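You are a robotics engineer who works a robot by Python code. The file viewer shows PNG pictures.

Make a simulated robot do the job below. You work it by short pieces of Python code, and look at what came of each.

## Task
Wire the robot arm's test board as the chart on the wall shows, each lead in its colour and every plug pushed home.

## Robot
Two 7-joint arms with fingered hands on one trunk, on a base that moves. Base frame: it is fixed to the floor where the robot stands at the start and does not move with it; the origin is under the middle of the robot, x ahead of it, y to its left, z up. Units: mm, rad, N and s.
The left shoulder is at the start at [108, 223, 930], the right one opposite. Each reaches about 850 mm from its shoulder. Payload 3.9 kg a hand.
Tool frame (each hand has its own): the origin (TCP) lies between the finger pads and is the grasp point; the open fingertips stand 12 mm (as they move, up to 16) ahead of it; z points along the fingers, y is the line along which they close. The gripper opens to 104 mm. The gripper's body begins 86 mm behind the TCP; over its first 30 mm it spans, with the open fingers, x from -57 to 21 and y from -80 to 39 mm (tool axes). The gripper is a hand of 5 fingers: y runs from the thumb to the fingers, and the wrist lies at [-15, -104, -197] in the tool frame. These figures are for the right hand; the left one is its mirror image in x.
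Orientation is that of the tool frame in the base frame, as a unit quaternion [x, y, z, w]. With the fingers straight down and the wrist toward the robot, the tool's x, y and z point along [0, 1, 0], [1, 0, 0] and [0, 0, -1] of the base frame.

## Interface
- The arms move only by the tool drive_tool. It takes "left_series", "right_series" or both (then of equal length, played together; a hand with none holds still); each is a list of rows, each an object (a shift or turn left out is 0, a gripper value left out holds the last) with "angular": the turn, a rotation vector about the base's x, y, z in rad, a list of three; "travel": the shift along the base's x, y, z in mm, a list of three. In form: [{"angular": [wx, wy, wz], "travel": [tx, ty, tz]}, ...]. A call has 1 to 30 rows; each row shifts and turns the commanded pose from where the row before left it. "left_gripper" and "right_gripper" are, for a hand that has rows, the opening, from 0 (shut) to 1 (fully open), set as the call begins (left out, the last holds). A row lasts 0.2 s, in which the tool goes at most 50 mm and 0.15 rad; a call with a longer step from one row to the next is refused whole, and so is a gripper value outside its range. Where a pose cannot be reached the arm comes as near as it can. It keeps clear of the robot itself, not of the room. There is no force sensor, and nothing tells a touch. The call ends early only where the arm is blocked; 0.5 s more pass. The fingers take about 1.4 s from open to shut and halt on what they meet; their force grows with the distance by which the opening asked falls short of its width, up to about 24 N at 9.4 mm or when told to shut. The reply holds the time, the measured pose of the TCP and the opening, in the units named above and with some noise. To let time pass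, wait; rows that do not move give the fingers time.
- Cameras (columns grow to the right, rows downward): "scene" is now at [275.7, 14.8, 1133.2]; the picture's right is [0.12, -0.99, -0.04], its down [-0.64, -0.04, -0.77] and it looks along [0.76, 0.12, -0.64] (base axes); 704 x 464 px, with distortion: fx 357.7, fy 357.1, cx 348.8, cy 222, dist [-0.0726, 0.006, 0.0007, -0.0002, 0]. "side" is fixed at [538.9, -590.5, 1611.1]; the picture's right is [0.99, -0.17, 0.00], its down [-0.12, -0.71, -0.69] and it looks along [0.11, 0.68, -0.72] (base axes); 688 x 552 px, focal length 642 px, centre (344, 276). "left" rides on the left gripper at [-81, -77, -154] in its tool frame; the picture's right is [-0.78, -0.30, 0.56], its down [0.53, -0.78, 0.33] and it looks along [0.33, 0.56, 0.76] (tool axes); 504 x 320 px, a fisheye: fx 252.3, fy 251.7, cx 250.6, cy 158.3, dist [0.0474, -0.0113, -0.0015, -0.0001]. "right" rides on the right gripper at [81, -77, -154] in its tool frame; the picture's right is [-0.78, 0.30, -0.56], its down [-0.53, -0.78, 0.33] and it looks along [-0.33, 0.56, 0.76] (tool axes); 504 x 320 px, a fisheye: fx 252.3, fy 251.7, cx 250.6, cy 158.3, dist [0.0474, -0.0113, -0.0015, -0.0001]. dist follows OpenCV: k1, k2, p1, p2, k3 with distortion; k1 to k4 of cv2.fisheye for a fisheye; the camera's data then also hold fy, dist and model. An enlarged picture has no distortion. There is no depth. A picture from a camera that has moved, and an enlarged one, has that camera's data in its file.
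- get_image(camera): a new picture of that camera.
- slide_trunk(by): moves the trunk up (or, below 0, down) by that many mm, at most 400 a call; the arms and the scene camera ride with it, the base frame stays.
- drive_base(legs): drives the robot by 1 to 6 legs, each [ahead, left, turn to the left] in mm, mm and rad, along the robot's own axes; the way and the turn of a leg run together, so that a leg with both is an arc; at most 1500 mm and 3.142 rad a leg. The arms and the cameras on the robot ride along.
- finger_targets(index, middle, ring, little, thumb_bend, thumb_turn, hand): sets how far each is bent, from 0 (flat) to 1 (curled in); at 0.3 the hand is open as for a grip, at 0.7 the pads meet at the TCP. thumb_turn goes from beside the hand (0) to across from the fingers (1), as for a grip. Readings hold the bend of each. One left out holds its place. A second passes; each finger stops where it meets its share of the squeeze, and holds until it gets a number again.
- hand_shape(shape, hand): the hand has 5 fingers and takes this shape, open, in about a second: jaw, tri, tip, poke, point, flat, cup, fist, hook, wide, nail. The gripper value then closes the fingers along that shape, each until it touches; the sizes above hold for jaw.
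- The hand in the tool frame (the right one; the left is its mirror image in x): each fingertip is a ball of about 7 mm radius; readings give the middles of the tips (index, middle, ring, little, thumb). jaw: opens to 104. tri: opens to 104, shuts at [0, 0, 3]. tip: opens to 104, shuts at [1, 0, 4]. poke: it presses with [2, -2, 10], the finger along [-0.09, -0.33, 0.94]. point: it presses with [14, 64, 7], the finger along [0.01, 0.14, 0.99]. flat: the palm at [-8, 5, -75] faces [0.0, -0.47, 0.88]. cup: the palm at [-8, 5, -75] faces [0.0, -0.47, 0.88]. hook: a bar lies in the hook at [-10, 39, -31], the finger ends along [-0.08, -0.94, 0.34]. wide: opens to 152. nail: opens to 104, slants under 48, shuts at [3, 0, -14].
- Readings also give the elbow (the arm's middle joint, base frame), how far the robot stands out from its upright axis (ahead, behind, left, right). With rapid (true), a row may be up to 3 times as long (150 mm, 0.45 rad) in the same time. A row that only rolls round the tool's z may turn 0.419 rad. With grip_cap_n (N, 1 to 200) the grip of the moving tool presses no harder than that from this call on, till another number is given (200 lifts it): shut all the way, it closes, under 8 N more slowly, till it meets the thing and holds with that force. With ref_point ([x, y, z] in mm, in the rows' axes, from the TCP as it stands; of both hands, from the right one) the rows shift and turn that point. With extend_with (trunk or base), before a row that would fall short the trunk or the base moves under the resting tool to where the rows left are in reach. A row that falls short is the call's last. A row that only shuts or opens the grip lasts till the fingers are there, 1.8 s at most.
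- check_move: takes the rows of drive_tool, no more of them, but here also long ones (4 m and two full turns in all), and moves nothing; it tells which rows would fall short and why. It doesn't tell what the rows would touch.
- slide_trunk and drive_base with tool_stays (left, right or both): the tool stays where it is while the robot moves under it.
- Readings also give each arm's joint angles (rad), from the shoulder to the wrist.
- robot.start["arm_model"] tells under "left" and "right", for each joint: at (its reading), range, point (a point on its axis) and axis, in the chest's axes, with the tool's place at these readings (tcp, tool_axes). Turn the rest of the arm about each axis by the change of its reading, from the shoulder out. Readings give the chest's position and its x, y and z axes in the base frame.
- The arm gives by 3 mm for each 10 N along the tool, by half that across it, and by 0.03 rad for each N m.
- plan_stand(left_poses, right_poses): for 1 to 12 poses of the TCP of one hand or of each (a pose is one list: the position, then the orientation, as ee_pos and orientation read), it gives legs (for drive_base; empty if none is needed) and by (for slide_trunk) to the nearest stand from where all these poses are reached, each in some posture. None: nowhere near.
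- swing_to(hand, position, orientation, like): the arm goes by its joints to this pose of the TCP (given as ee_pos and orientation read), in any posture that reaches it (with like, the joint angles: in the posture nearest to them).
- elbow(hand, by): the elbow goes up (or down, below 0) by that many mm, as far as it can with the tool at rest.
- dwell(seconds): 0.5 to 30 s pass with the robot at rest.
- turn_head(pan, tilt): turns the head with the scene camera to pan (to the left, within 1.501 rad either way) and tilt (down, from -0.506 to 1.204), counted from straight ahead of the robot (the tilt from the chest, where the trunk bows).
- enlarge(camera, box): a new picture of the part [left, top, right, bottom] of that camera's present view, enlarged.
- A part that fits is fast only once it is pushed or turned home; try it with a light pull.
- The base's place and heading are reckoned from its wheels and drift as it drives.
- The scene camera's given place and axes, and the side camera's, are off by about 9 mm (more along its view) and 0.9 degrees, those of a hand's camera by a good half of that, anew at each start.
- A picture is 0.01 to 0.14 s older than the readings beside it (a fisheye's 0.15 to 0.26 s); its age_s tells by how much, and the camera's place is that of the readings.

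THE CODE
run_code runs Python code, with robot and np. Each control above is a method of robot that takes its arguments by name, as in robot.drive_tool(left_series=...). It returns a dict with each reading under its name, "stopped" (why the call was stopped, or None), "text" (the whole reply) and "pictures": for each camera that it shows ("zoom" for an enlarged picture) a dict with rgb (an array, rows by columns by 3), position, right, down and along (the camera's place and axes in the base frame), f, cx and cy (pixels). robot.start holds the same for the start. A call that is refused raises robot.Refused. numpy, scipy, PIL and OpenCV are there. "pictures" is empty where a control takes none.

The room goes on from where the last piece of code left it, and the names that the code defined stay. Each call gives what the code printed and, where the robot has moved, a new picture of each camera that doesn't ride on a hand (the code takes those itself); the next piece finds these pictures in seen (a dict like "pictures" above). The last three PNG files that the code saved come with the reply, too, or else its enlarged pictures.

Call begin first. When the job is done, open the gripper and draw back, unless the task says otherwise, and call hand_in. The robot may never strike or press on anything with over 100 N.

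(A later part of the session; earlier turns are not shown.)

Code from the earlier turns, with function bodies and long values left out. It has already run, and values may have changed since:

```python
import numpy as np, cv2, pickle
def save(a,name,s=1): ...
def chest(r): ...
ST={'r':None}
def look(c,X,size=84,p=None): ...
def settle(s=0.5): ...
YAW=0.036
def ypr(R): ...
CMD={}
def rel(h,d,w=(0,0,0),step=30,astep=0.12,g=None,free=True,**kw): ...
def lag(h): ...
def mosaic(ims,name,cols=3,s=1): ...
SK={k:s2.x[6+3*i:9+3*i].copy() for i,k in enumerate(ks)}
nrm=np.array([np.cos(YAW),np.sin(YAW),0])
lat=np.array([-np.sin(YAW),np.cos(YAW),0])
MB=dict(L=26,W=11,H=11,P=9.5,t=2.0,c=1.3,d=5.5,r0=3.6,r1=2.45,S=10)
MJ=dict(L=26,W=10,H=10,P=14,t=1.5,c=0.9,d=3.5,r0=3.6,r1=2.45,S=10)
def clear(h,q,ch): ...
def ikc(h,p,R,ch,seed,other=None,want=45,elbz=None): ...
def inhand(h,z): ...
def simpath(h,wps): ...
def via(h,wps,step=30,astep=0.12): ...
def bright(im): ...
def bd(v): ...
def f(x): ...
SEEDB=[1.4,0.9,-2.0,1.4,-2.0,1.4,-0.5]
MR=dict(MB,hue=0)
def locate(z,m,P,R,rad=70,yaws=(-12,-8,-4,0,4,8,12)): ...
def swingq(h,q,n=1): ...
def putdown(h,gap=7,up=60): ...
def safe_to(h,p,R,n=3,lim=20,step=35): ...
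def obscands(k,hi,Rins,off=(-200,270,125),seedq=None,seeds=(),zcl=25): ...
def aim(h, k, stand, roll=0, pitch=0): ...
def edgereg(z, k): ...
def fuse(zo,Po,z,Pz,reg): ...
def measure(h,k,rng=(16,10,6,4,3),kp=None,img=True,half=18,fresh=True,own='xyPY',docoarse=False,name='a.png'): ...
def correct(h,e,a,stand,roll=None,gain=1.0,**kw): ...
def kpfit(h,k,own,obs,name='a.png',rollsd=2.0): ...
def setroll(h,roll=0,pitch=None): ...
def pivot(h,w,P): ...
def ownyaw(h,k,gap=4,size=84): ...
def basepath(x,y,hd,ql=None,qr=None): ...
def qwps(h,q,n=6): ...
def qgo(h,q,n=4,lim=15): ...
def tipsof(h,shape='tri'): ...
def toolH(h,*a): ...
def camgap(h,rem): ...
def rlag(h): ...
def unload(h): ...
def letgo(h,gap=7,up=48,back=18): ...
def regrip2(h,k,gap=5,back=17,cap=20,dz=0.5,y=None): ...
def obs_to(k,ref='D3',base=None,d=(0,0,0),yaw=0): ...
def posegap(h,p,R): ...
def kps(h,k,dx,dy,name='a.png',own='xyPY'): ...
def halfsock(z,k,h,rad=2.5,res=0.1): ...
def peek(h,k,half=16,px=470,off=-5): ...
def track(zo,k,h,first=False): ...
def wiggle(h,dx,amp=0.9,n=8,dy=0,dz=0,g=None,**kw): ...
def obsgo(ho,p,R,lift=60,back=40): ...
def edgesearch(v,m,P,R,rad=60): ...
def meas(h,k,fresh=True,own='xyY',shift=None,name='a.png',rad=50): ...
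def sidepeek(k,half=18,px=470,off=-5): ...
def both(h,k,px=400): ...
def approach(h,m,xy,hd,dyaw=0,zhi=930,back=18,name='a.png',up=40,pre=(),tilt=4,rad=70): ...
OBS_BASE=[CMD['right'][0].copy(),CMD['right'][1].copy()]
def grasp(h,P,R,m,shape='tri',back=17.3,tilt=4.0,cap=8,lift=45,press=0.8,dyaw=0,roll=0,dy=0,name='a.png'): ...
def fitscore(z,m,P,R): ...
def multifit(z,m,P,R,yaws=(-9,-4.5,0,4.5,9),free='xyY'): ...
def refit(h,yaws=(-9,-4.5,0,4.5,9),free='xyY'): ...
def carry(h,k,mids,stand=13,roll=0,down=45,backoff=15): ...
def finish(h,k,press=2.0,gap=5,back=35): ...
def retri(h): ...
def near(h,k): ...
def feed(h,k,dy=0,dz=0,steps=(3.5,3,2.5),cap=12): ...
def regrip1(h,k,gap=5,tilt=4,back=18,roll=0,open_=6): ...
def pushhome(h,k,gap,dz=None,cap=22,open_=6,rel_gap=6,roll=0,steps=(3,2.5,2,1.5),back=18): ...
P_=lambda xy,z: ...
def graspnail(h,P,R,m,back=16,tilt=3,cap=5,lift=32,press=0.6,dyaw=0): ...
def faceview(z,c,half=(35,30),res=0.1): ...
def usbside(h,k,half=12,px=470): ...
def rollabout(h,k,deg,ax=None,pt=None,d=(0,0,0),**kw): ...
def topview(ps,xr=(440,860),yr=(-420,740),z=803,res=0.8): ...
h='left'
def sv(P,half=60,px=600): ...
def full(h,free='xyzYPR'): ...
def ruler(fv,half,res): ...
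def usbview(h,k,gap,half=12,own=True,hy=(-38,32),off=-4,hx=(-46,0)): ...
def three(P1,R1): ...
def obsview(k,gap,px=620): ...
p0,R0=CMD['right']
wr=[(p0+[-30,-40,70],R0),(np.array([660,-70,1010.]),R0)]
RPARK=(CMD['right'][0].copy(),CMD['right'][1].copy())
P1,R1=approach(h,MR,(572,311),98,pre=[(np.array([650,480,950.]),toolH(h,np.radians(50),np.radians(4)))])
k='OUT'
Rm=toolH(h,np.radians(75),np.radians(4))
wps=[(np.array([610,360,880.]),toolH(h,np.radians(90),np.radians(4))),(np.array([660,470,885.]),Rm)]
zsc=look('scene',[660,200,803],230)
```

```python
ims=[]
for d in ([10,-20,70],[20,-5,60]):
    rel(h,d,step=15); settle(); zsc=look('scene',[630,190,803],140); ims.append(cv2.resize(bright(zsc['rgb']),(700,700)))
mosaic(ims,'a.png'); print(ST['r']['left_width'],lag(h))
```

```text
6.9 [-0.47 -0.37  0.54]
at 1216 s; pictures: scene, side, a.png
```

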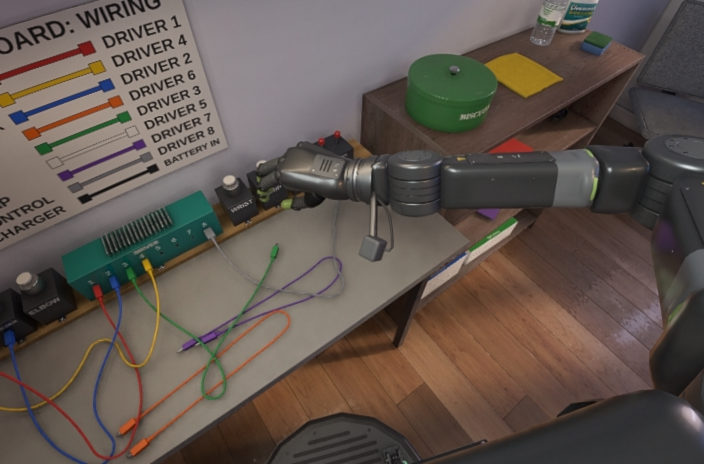

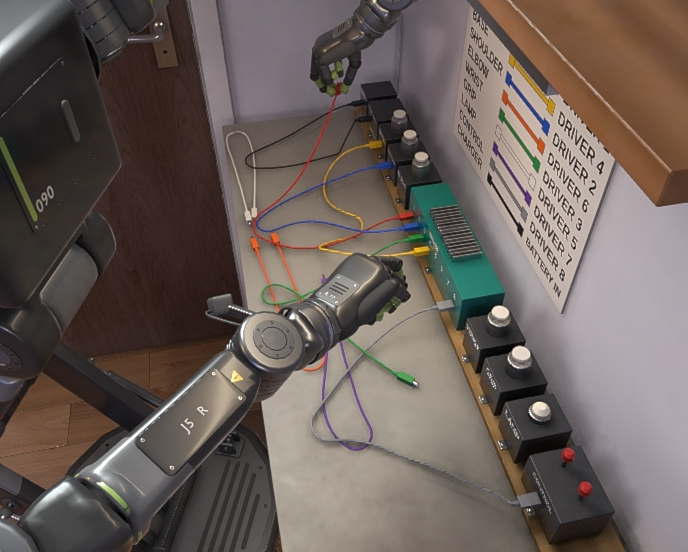

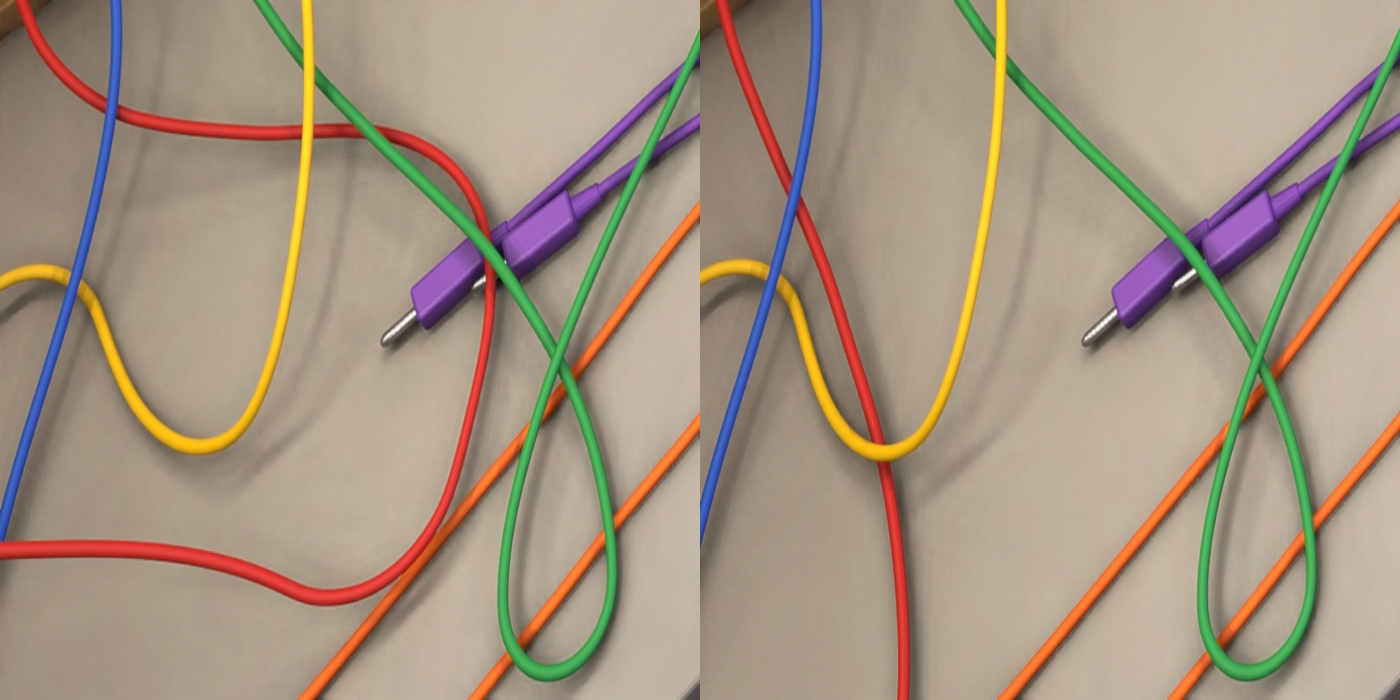

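```python
im=refit(h); p,R=aim(h,k,12)
wps=[(np.array([700,520,960.]),toolH(h,np.radians(35),np.radians(4))),(p-nrm*25+[0,0,70],R)]
assert simpath(h,wps); via(h,wps,step=22); settle(); im=refit(h)
obsgo('right',*obs_to(k,'BASE',OBS_BASE)); e,a=carry(h,k,[],stand=12)
```

```text
multifit 178 [ 698.72  463.58 1008.03] [70.   0.1 -0.3]
[ 19.18  25.02 196.39]
[(414, (62, 'back'), np.float64(0.0)), (422, (61, 'back'), np.float64(0.0))] [ 2.    1.52 -2.36  1.75 -2.14  1.6  -0.75] ['every row is in reach']
multifit 153 [743.56 560.25 913.84] [1.2 0.2 0.1]
[ 19.13  25.3  196.3 ]
[(441, (231, 'tin'), np.float64(0.0)), (63, (204, 'tin'), np.float64(0.0)), (69, (88, 'boxes'), np.float64(0.1))] [ 0.87 -0.29 -1.47  0.98 -0.23 -0.04  1.05] ['every row is in reach']
[ 0.87 -0.28 -1.46  1.01 -0.19 -0.05  1.  ] (np.float64(45.564778085069776), 'boxes')
hand ypr [7.3 4.1 0.2]
[(125, (56, 'back'), np.float64(0.1)), (96, (41, 'back'), np.float64(0.0))] [ 1.68  1.34 -2.29  1.55 -2.08  1.38 -0.65] ['every row is in reach']
sock 0.77 tip [-8.96 -0.8   1.12] ypr [0.2 0.2 0. ] own shift [-0.1  1.   0.5] edge (1.6, 38, 42) w 6.3 depth 195.6
at 1228 s; pictures: scene, side, a.png
```

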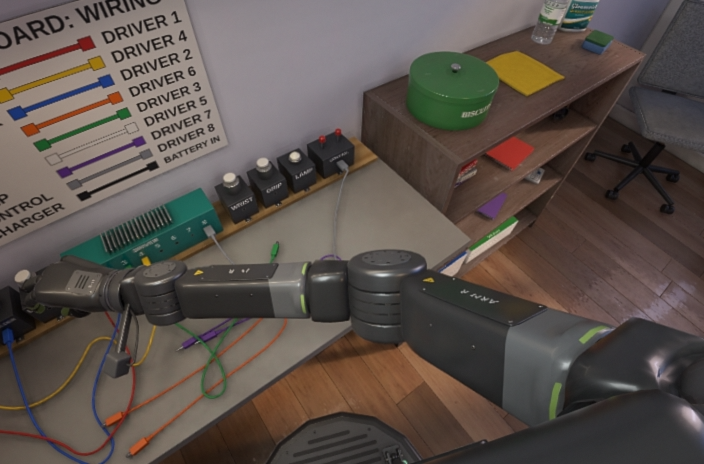

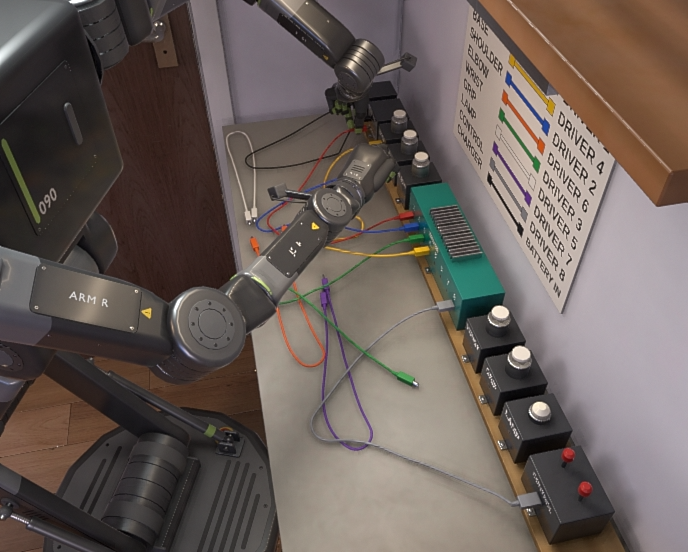

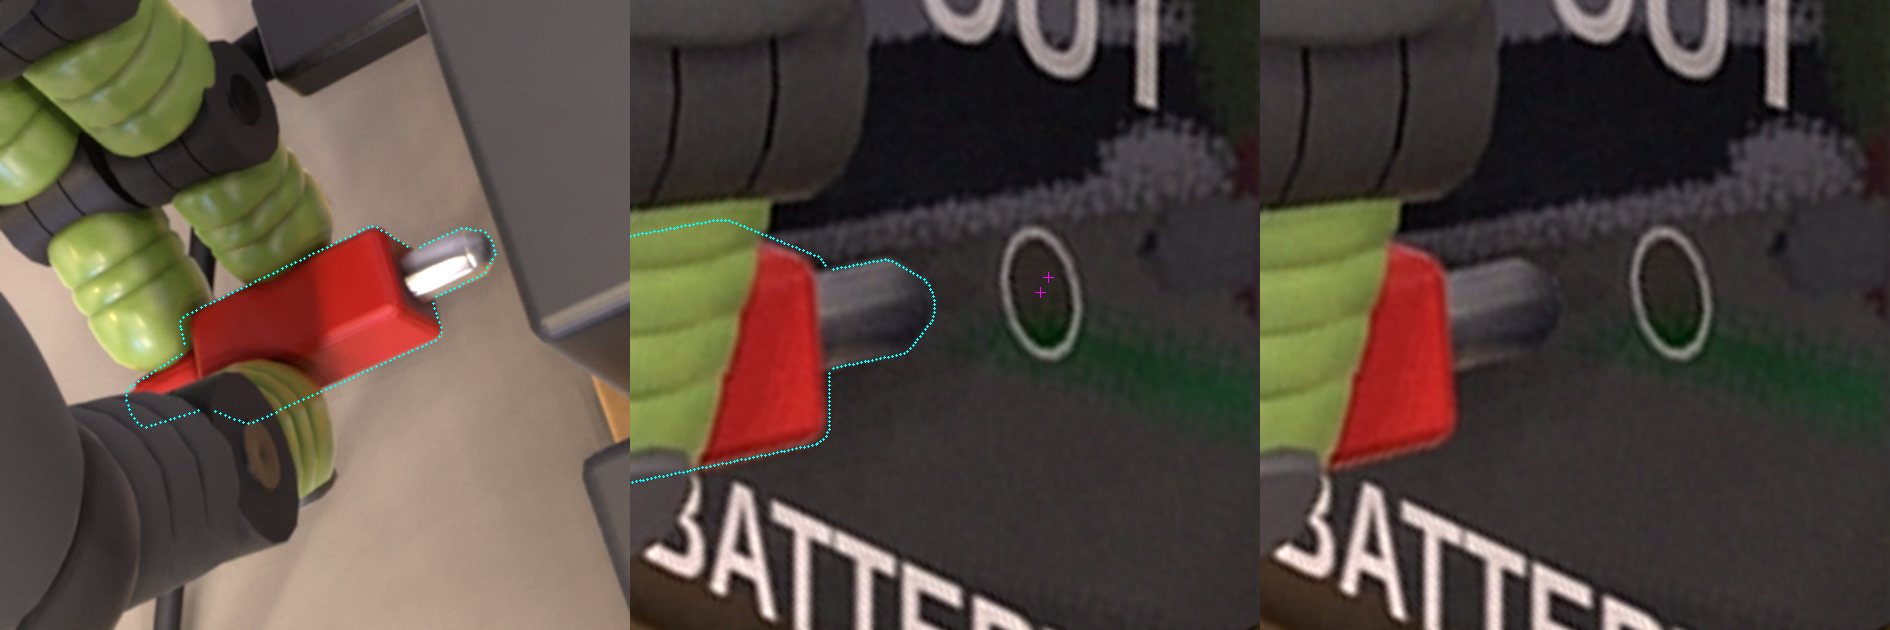

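```python
correct(h,np.array([e[0],0.0,e[2]]),a*0,2.3); near(h,k)
```

```text
lag [ 0.4 -0.7  0. ] w 6.3 s 0.78
at 1229 s; pictures: scene, side, a.png
```

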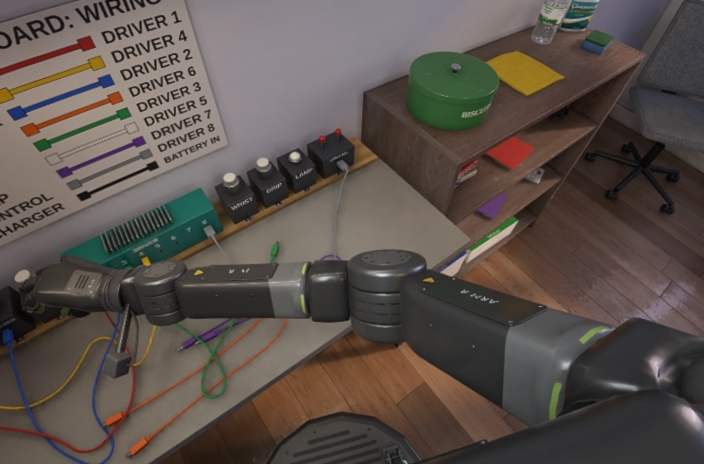

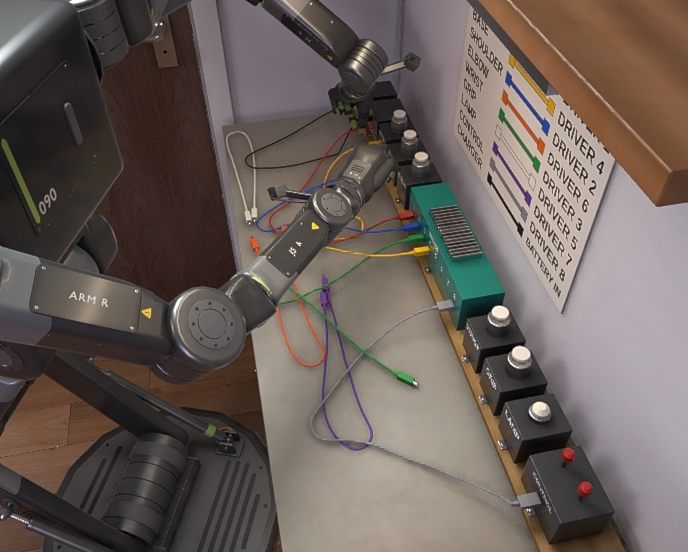

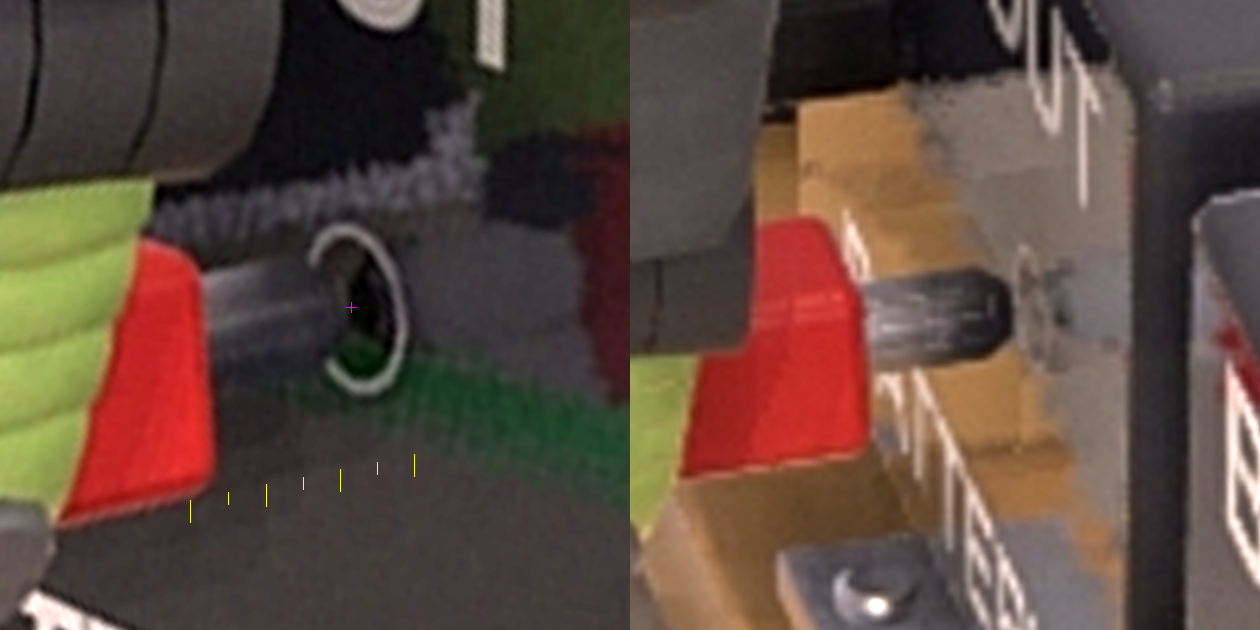

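```python
feed(h,k,-0.3,-0.1,steps=(3.0,3,2.5,2))
```

```text
lag [ 0.8 -0.8  0.4] w 6.3 s 0.81
  lag [-0.7 -0.2 -0.7] w 6.4 s 0.83
  lag [-2.7  0.9  0.2] w 5.0 s 0.83
  lag [-4.1  2.  -0.7] w 4.8 s 0.81
at 1237 s; pictures: scene, side, a.png
```

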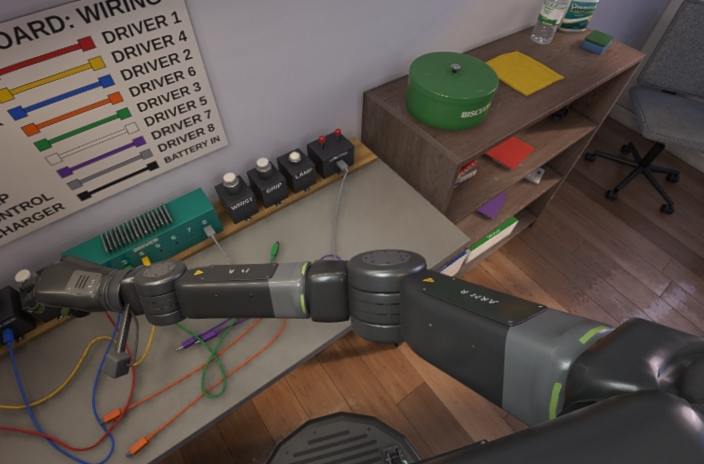

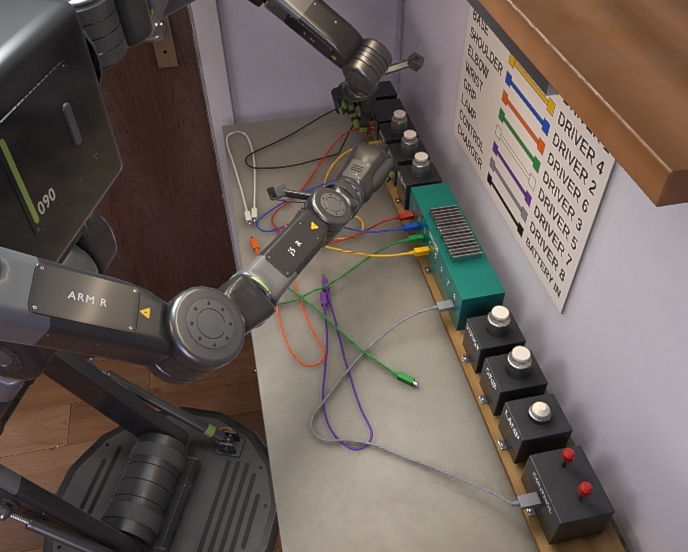

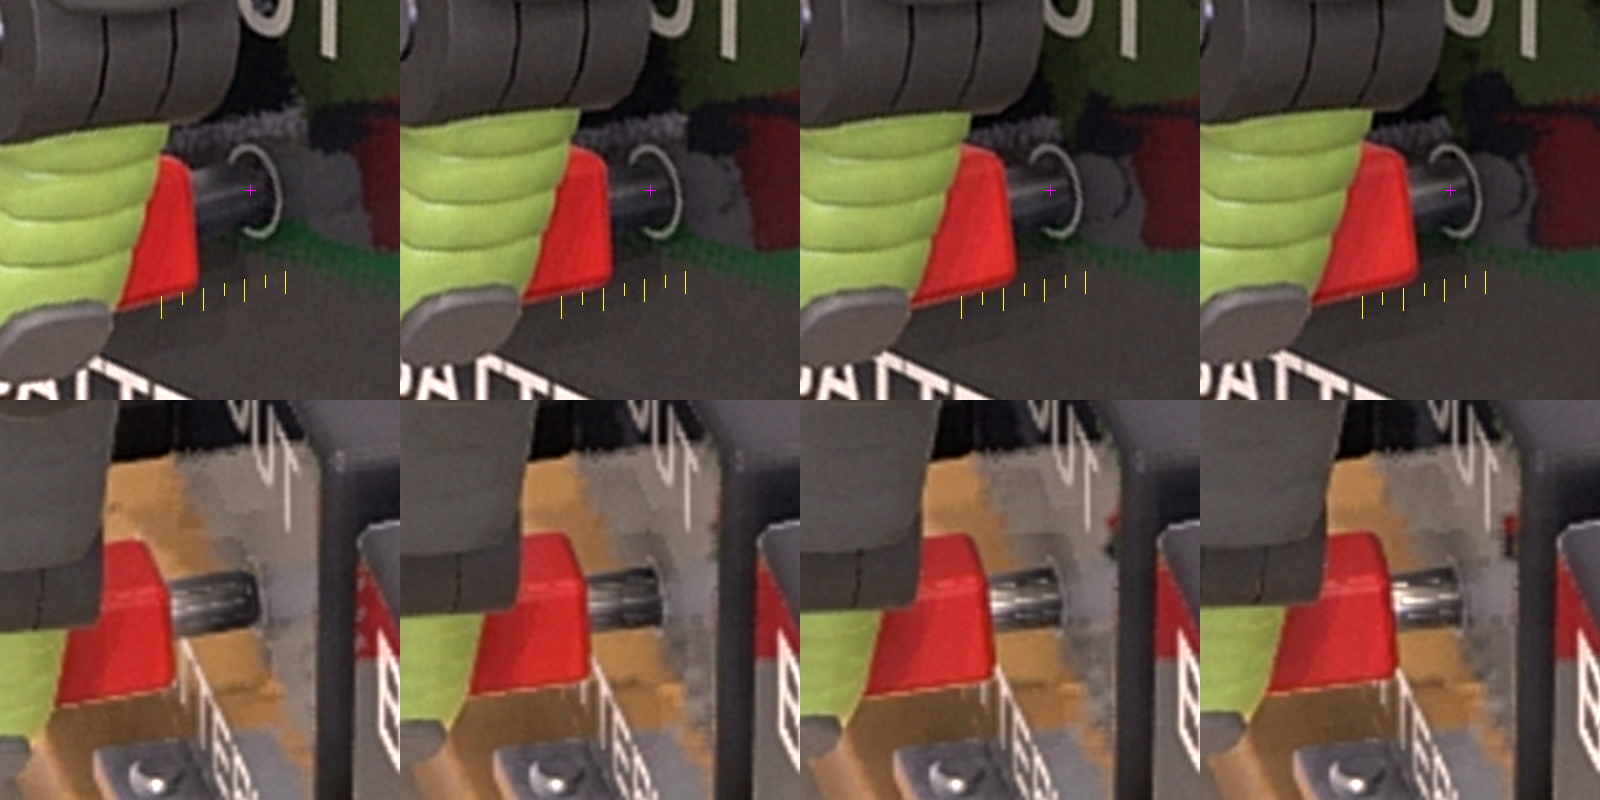

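```python
im=refit(h); z=look(h,CMD[h][0]+nrm*10+[0,0,-6],84); P,R=inhand(h,z); er=edgereg(z,k); print(bd(P-SK[k]),ypr(R)-[np.degrees(YAW),0,0],er,bd(lag(h)))
mosaic([im,peek(h,k,px=630,half=20,off=-10),sidepeek(k,px=630,half=20,off=-10)],'a.png',cols=3)
```

```text
multifit 87 [783.17 562.79 844.1 ] [-3.  -0.1  0.2]
[ 19.59  26.14 194.99]
[-6.73 -0.96 -1.1 ] [-4.7  -0.1   0.21] (1.6699999999999995, 40, 42) [-4.14  1.99 -0.67]
  lag [-4.1  2.  -0.7] w 4.8 s 0.82
at 1238 s; pictures: scene, side, a.png
```

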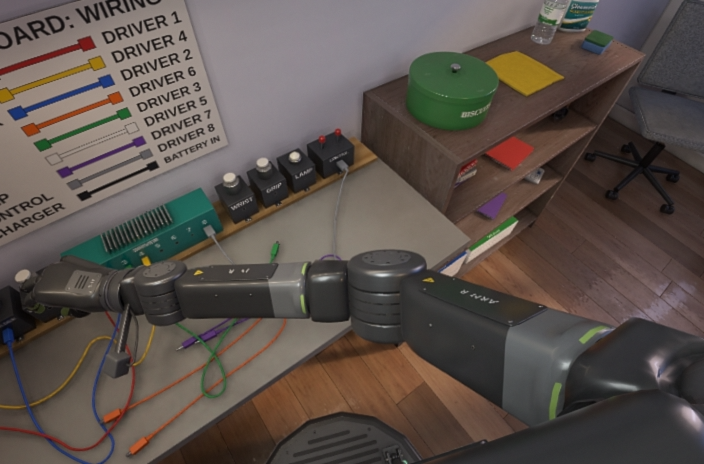

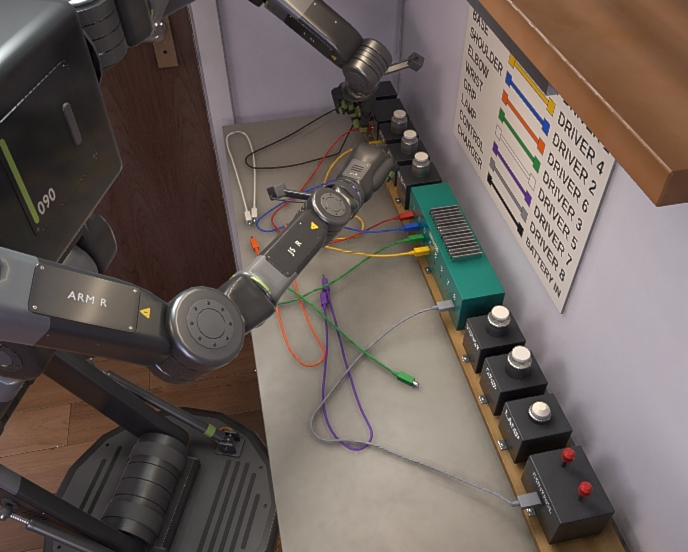

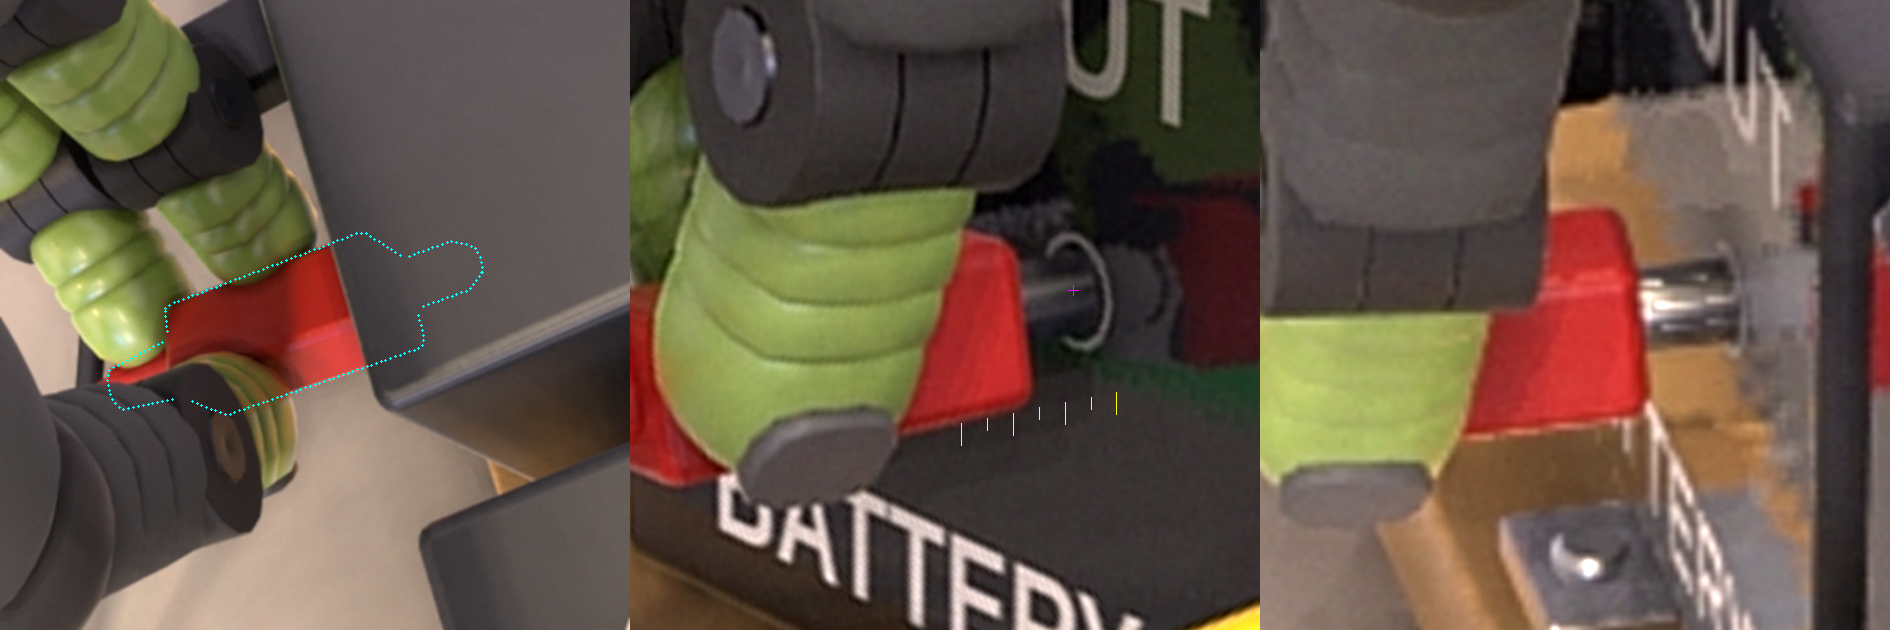

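```python
rollabout(h,k,3.5,ax=np.array([0,0,1.]),d=-lat*0.3); ims=[both(h,k)]
wiggle(h,0.8,amp=0.8); ims.append(both(h,k)); wiggle(h,0.8,amp=0.8); ims.append(both(h,k)); mosaic(ims,'a.png',cols=4)
```

```text
lag [-2.9  0.2  0.3] w 4.7 s 0.81
  lag [-3.3  0.1  0.3] w 4.7 s 0.80
  lag [-5.   0.7 -0.6] w 4.7 s 0.78
at 1244 s; pictures: scene, side, a.png
```

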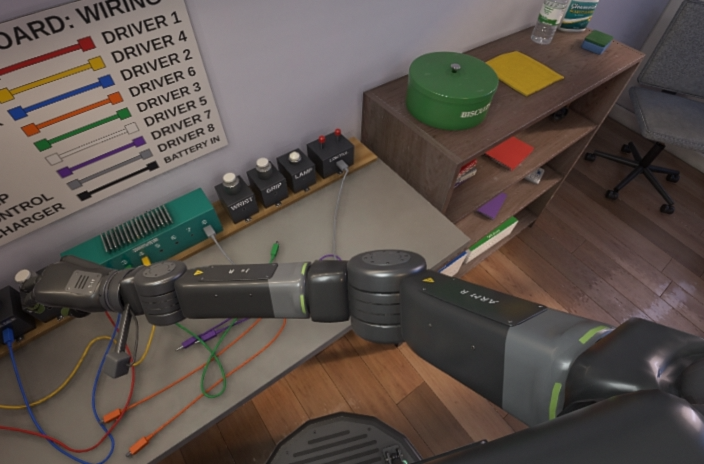

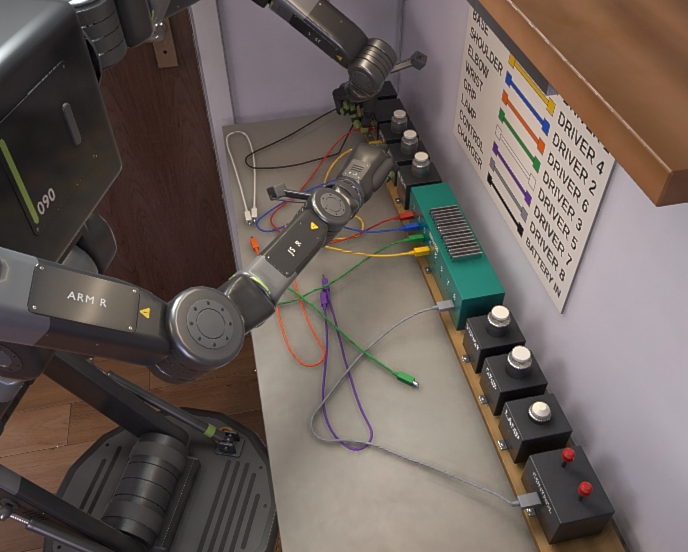

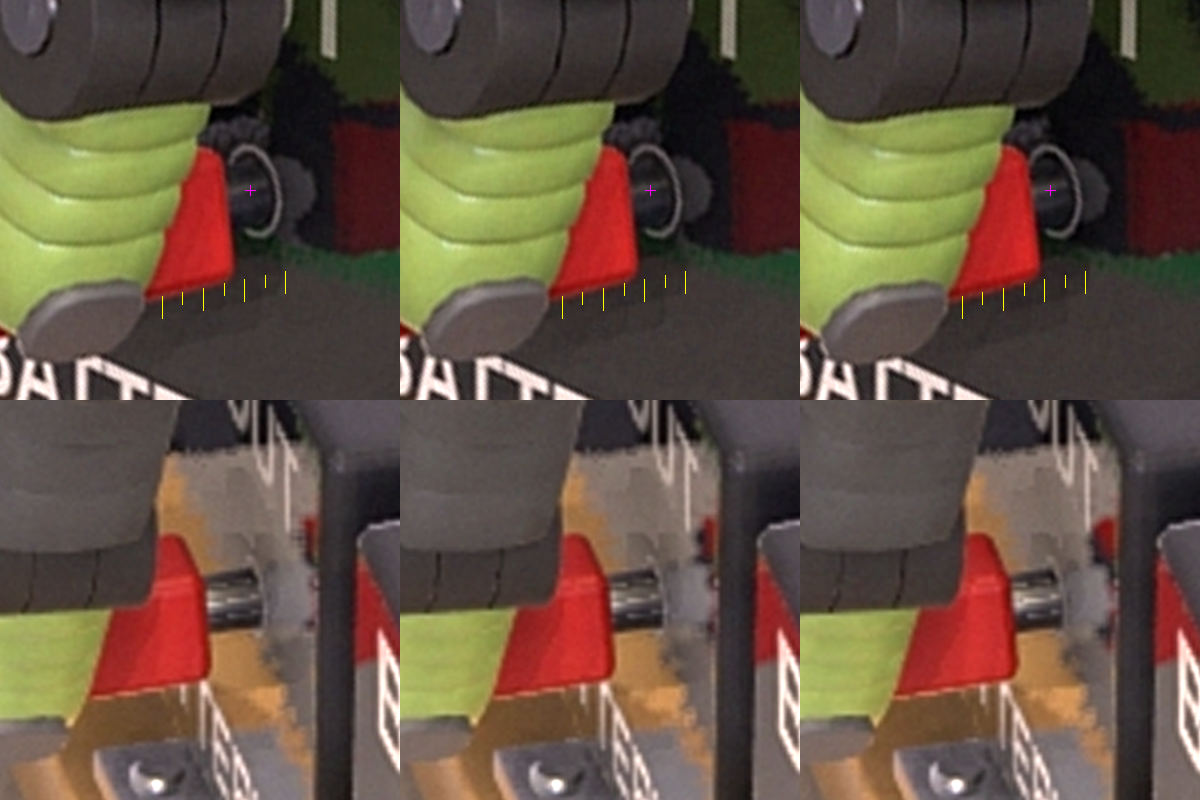

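```python
pushhome(h,k,4.4,open_=5,rel_gap=5)
```

```text
multifit 128 [786.19 562.5  845.2 ] [ 2.1 -0.   0. ]
plug [-3.7 -1.3  0. ] yaw 0.4 edge (1.9309523809523808, 42, 42)
  lag [ 0.2 -0.2 -0.5] w 8.0 s 0.80
  lag [-2.1  0.2  1. ] w 7.9 s 0.78
  lag [-4.1  0.6  0.9] w 8.0 s 0.75
  lag [-5.6  0.4  0.7] w 8.0 s 0.76
  lag [-4.5  0.2  0.6] w 8.0 s 0.42
at 1268 s; pictures: scene, side, b.png, a.png
```

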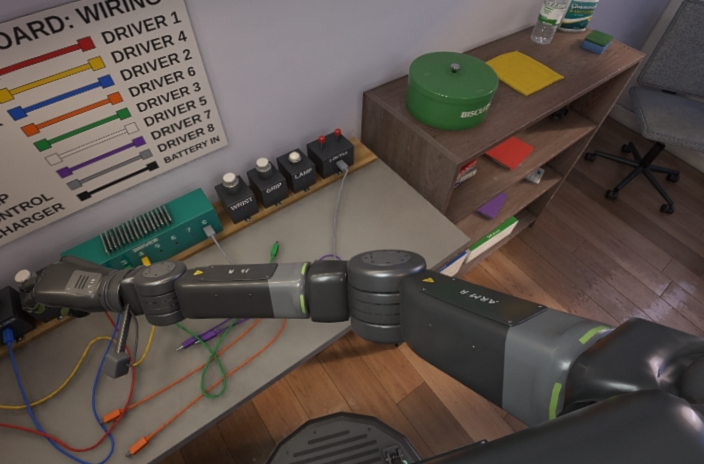

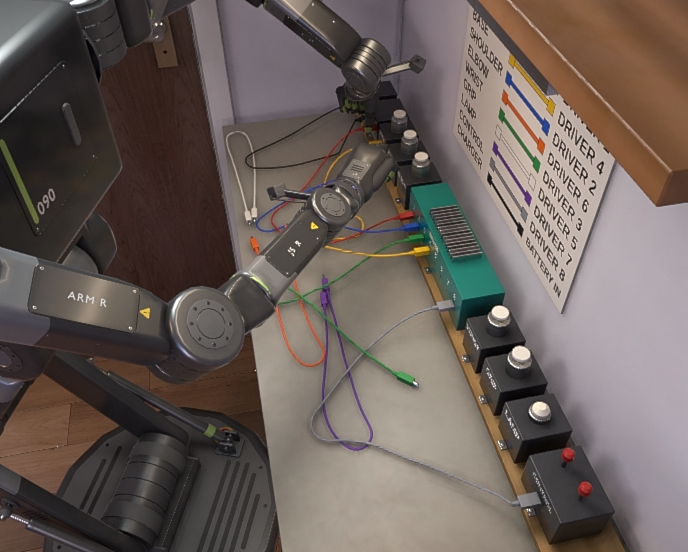

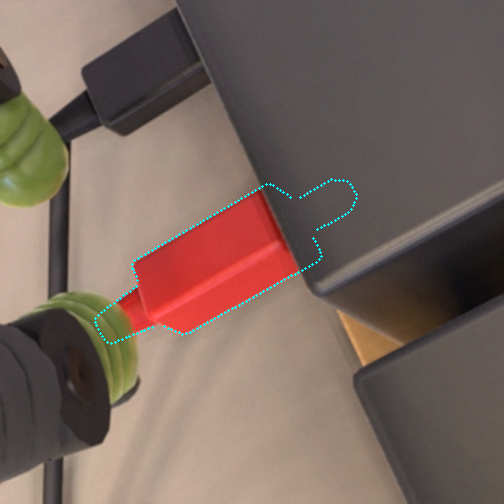

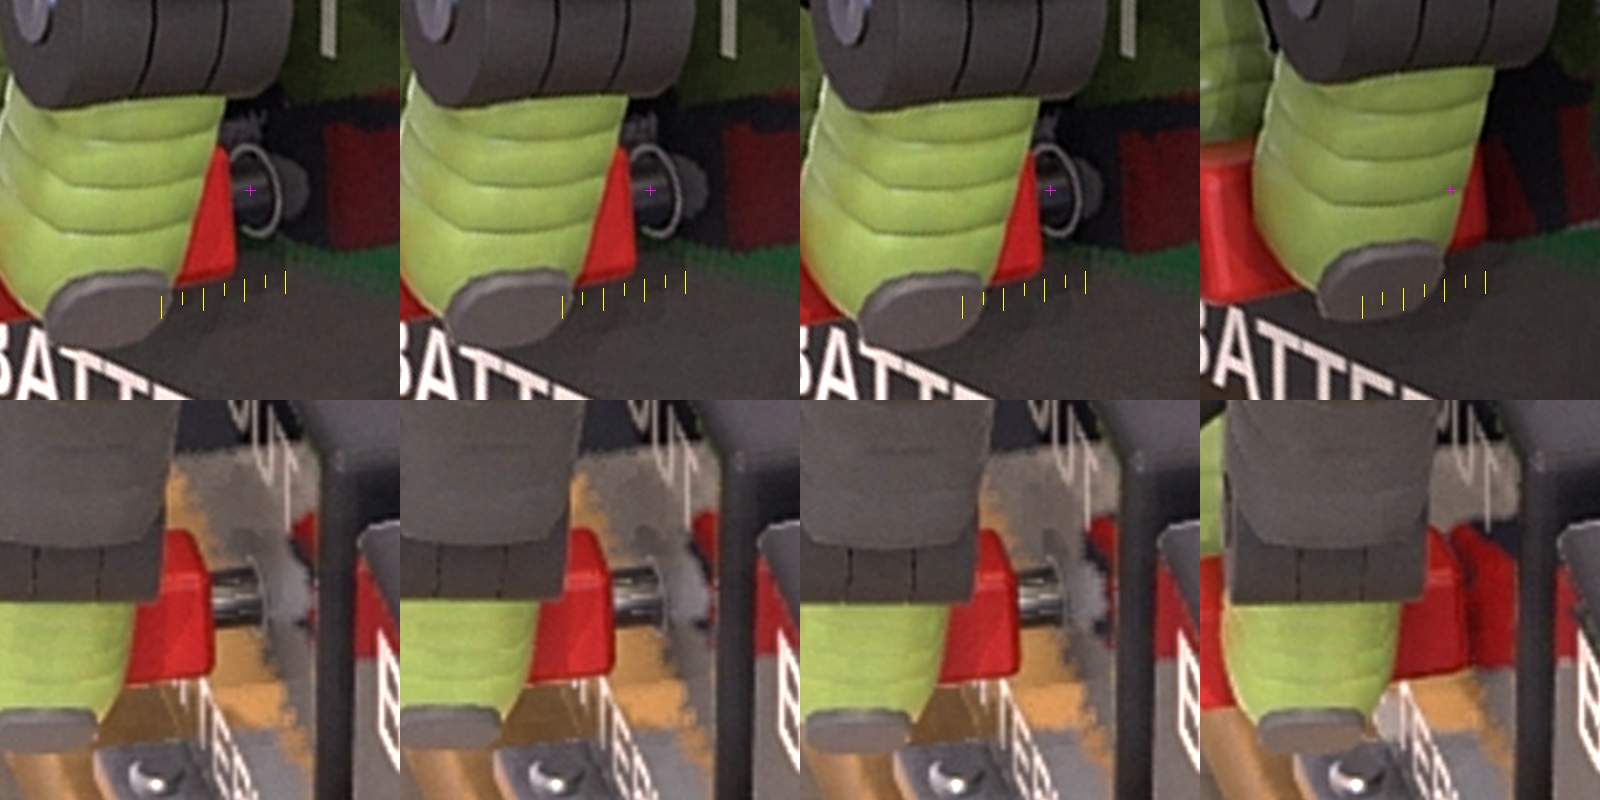

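```python
finish(h,k,press=1.2); retri(h)
def rpark():
    p0,R0=CMD['right']; wr=[(p0+[-30,-40,70],R0),RPARK]
    assert simpath('right',wr); via('right',wr,step=40); settle()
rpark()
zsc=look('scene',[600,250,803],260); zsd=look('side',[560,400,803],200)
save(bright(topview([zsc,zsd],xr=(460,800),yr=(0,560),res=0.45)),'b.png')
```

```text
lag [-5.   0.1  0.3] w 8.0 s 0.44
  lag [ 1.6 -0.1  0.9] w 7.9 s 0.38
  lag [-0.7 -0.3 -0.8] w 17.0 s 0.41
[(137, (101, 'boxes'), np.float64(0.0)), (193, (172, 'boxes'), np.float64(0.1))] [ 1.3   0.83 -1.65  2.01  0.12 -0.22  1.06] ['every row is in reach']
at 1285 s; pictures: scene, side, a.png, b.png
```

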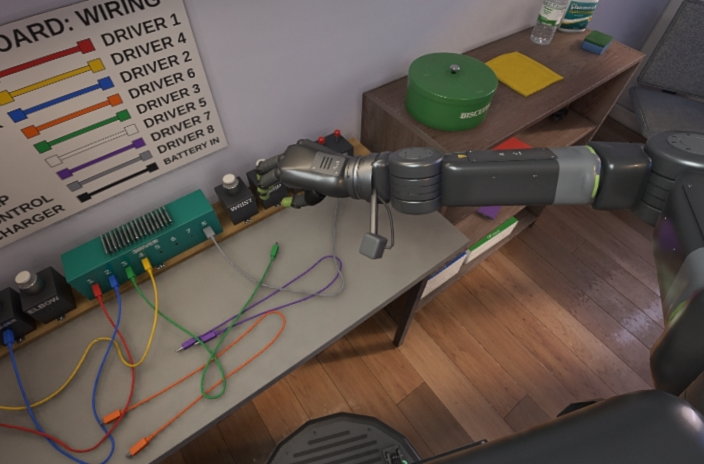

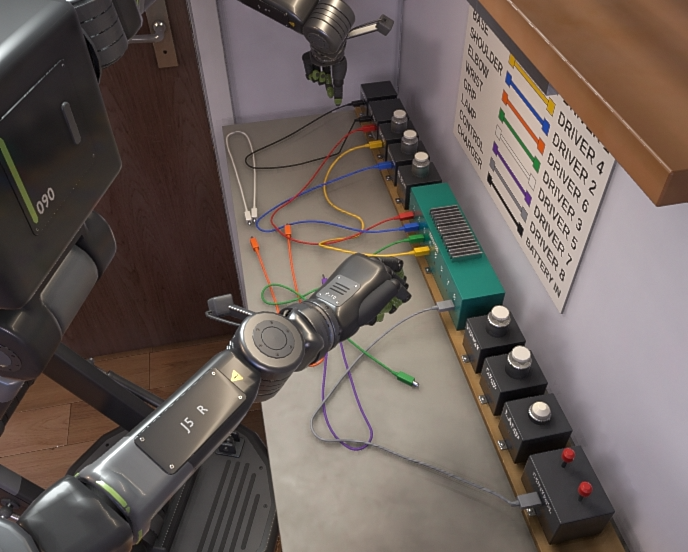

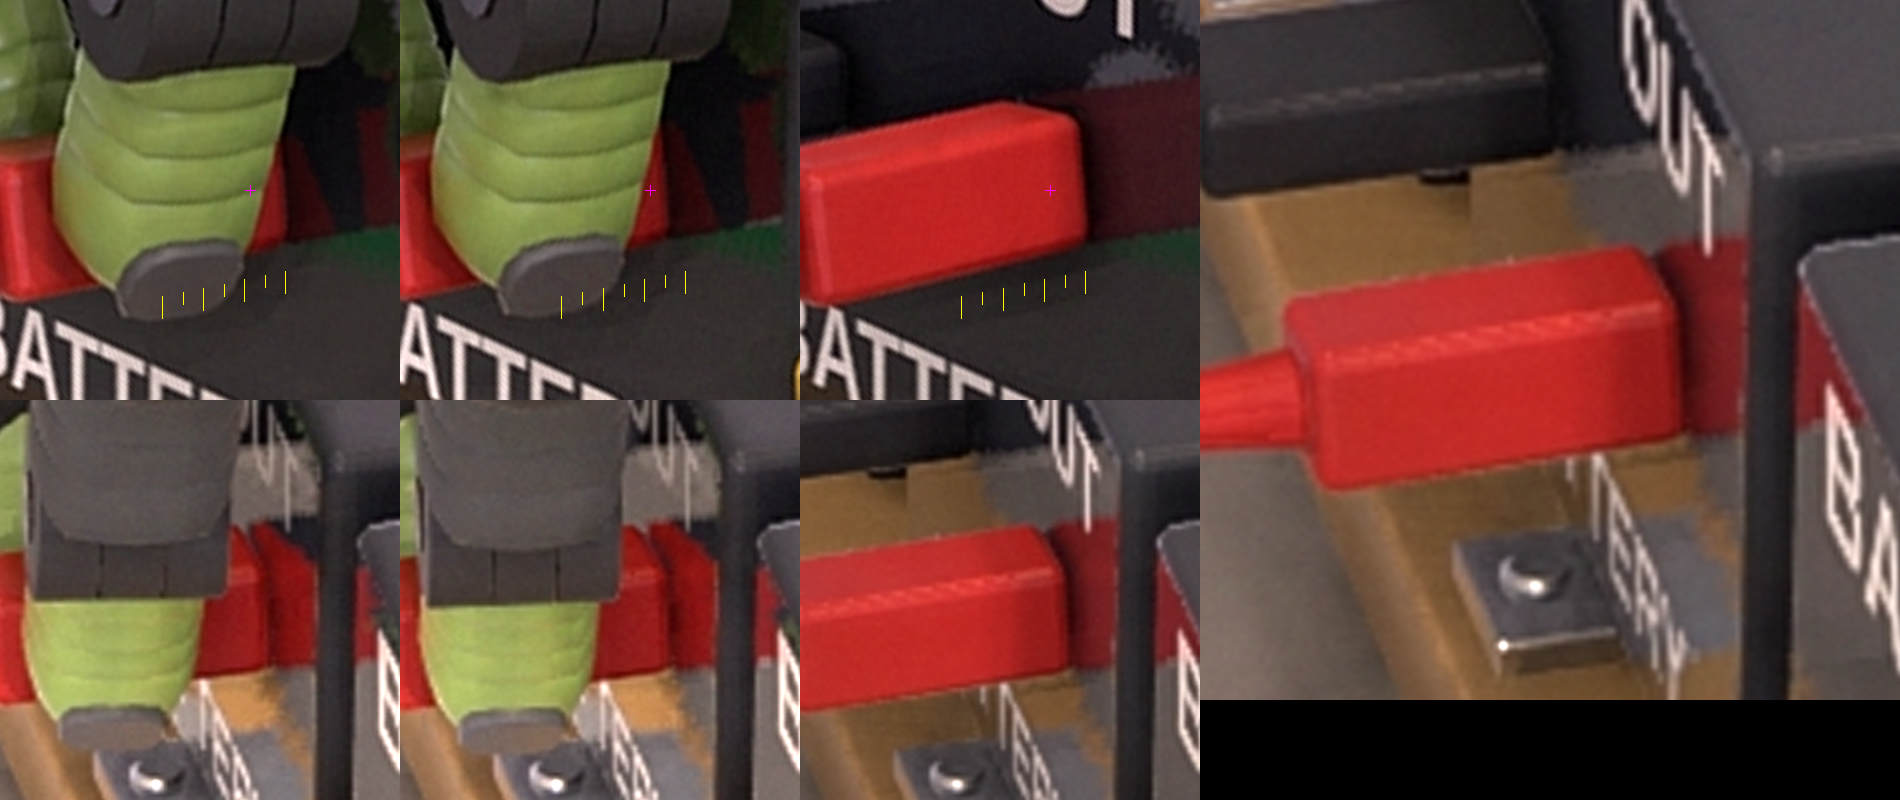

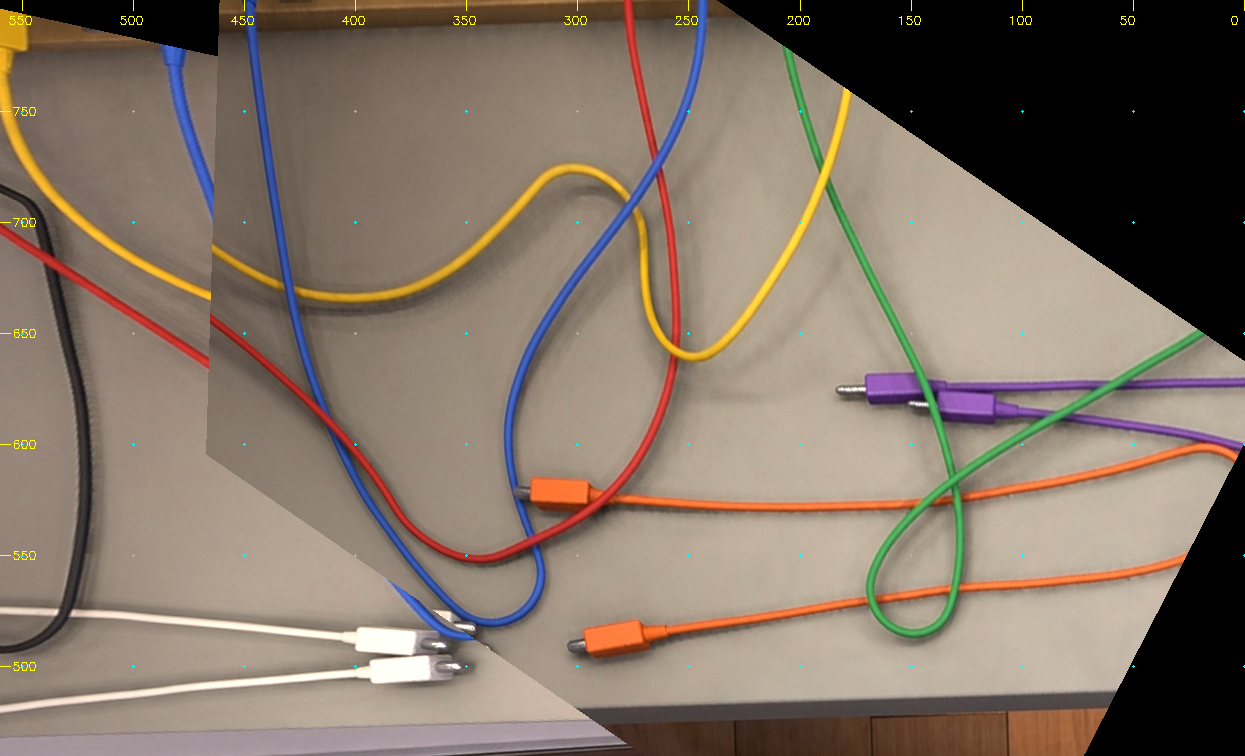

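```python
print(MJ); ch=chest(ST['r'])
for kk in ['D5','D6','D7','WR']:
    for hd in [7,12]:
        Rg=toolH('left',np.radians(hd),np.radians(4)); q,e=ikc('left',SK[kk]-nrm*20,Rg,ch,SEEDB); print(kk,hd,q,round(e,1),clear('left',q,ch))
print([j['range'] for j in robot.start['arm_model']['left']['joints']] if 'joints' in robot.start['arm_model']['left'] else robot.start['arm_model']['left'])
zr=look('right',[612,140,805],110); zc=look('scene',[612,140,805],78); print(zr['position'])
mosaic([bright(topview([v_],xr=(550,690),yr=(70,210),res=0.22,z=805)) for v_ in (zr,zc)],'a.png')
```

```text
{'L': 26, 'W': 10, 'H': 10, 'P': 14, 't': 1.5, 'c': 0.9, 'd': 3.5, 'r0': 3.6, 'r1': 2.45, 'S': 10}
D5 7 [ 1.5   0.31 -2.1   1.13 -1.63  1.65 -0.22] 0.0 (np.float64(-4.007387046253484), 'boxes')
D5 12 [ 1.49  0.29 -2.1   1.08 -1.58  1.66 -0.18] 0.0 (np.float64(-4.0072038061966175), 'boxes')
D6 7 [ 1.48  0.21 -2.1   1.02 -1.6   1.66 -0.24] 0.0 (np.float64(-4.004648023899936), 'boxes')
D6 12 [ 1.47  0.19 -2.1   0.96 -1.55  1.68 -0.21] 0.0 (np.float64(-4.004392022138408), 'boxes')
D7 7 [ 1.45  0.11 -2.08  0.87 -1.59  1.69 -0.28] 0.0 (np.float64(-4.006718985483783), 'boxes')
D7 12 [ 1.44  0.09 -2.07  0.8  -1.55  1.71 -0.25] 0.0 (np.float64(-4.006180753808291), 'boxes')
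WR 7 [ 1.28 -0.34 -1.78  0.13 -1.92  1.74 -0.57] 24.1 (np.float64(8.920867305573296), 'boxes')
WR 12 [ 1.28 -0.33 -1.69  0.13 -1.96  1.76 -0.5 ] 29.9 (np.float64(12.154282147491976), 'boxes')
{'at': [2.85693, 1.03254, -1.33483, 1.74934, 1.82125, -2.01236, 0.79081], 'range': [[-1.15192, 2.96706], [-0.40143, 2.56563], [-2.56563, 2.56563], [0.03491, 2.51327], [-2.86234, 2.86234], [-2.00713, 2.00713], [-3.00197, 3.00197]], 'point': [[37.6, 152.3, 0.2], [37.6, 221.8, 0.3], [51.6, 306.2, 48.8], [84.4, 493.0, 179.3], [85.6, 445.8, 266.1], [82.0, 313.4, 423.4], [128.4, 313.4, 393.7]], 'axis': [[0.0005, -1.0, -0.0012], [-0.9604, -0.0008, 0.2786], [-0.1424, -0.8581, -0.4933], [0.9898, -0.1193, -0.0783], [0.0171, 0.6439, -0.7649], [-0.3825, -0.7026, -0.6], [-0.8425, -0.0014, 0.5386]], 'slides': [False, False, False, False, False, False, False], 'tcp': [248.7, 298.7, 274.9], 'tool_axes': [[-0.0007, 1.0, 0.0015], [0.9372, 0.0001, 0.3487], [0.3487, 0.0017, -0.9372]]}
[ 478.69 -104.26 1066.13]
at 1285 s; pictures: a.png
```

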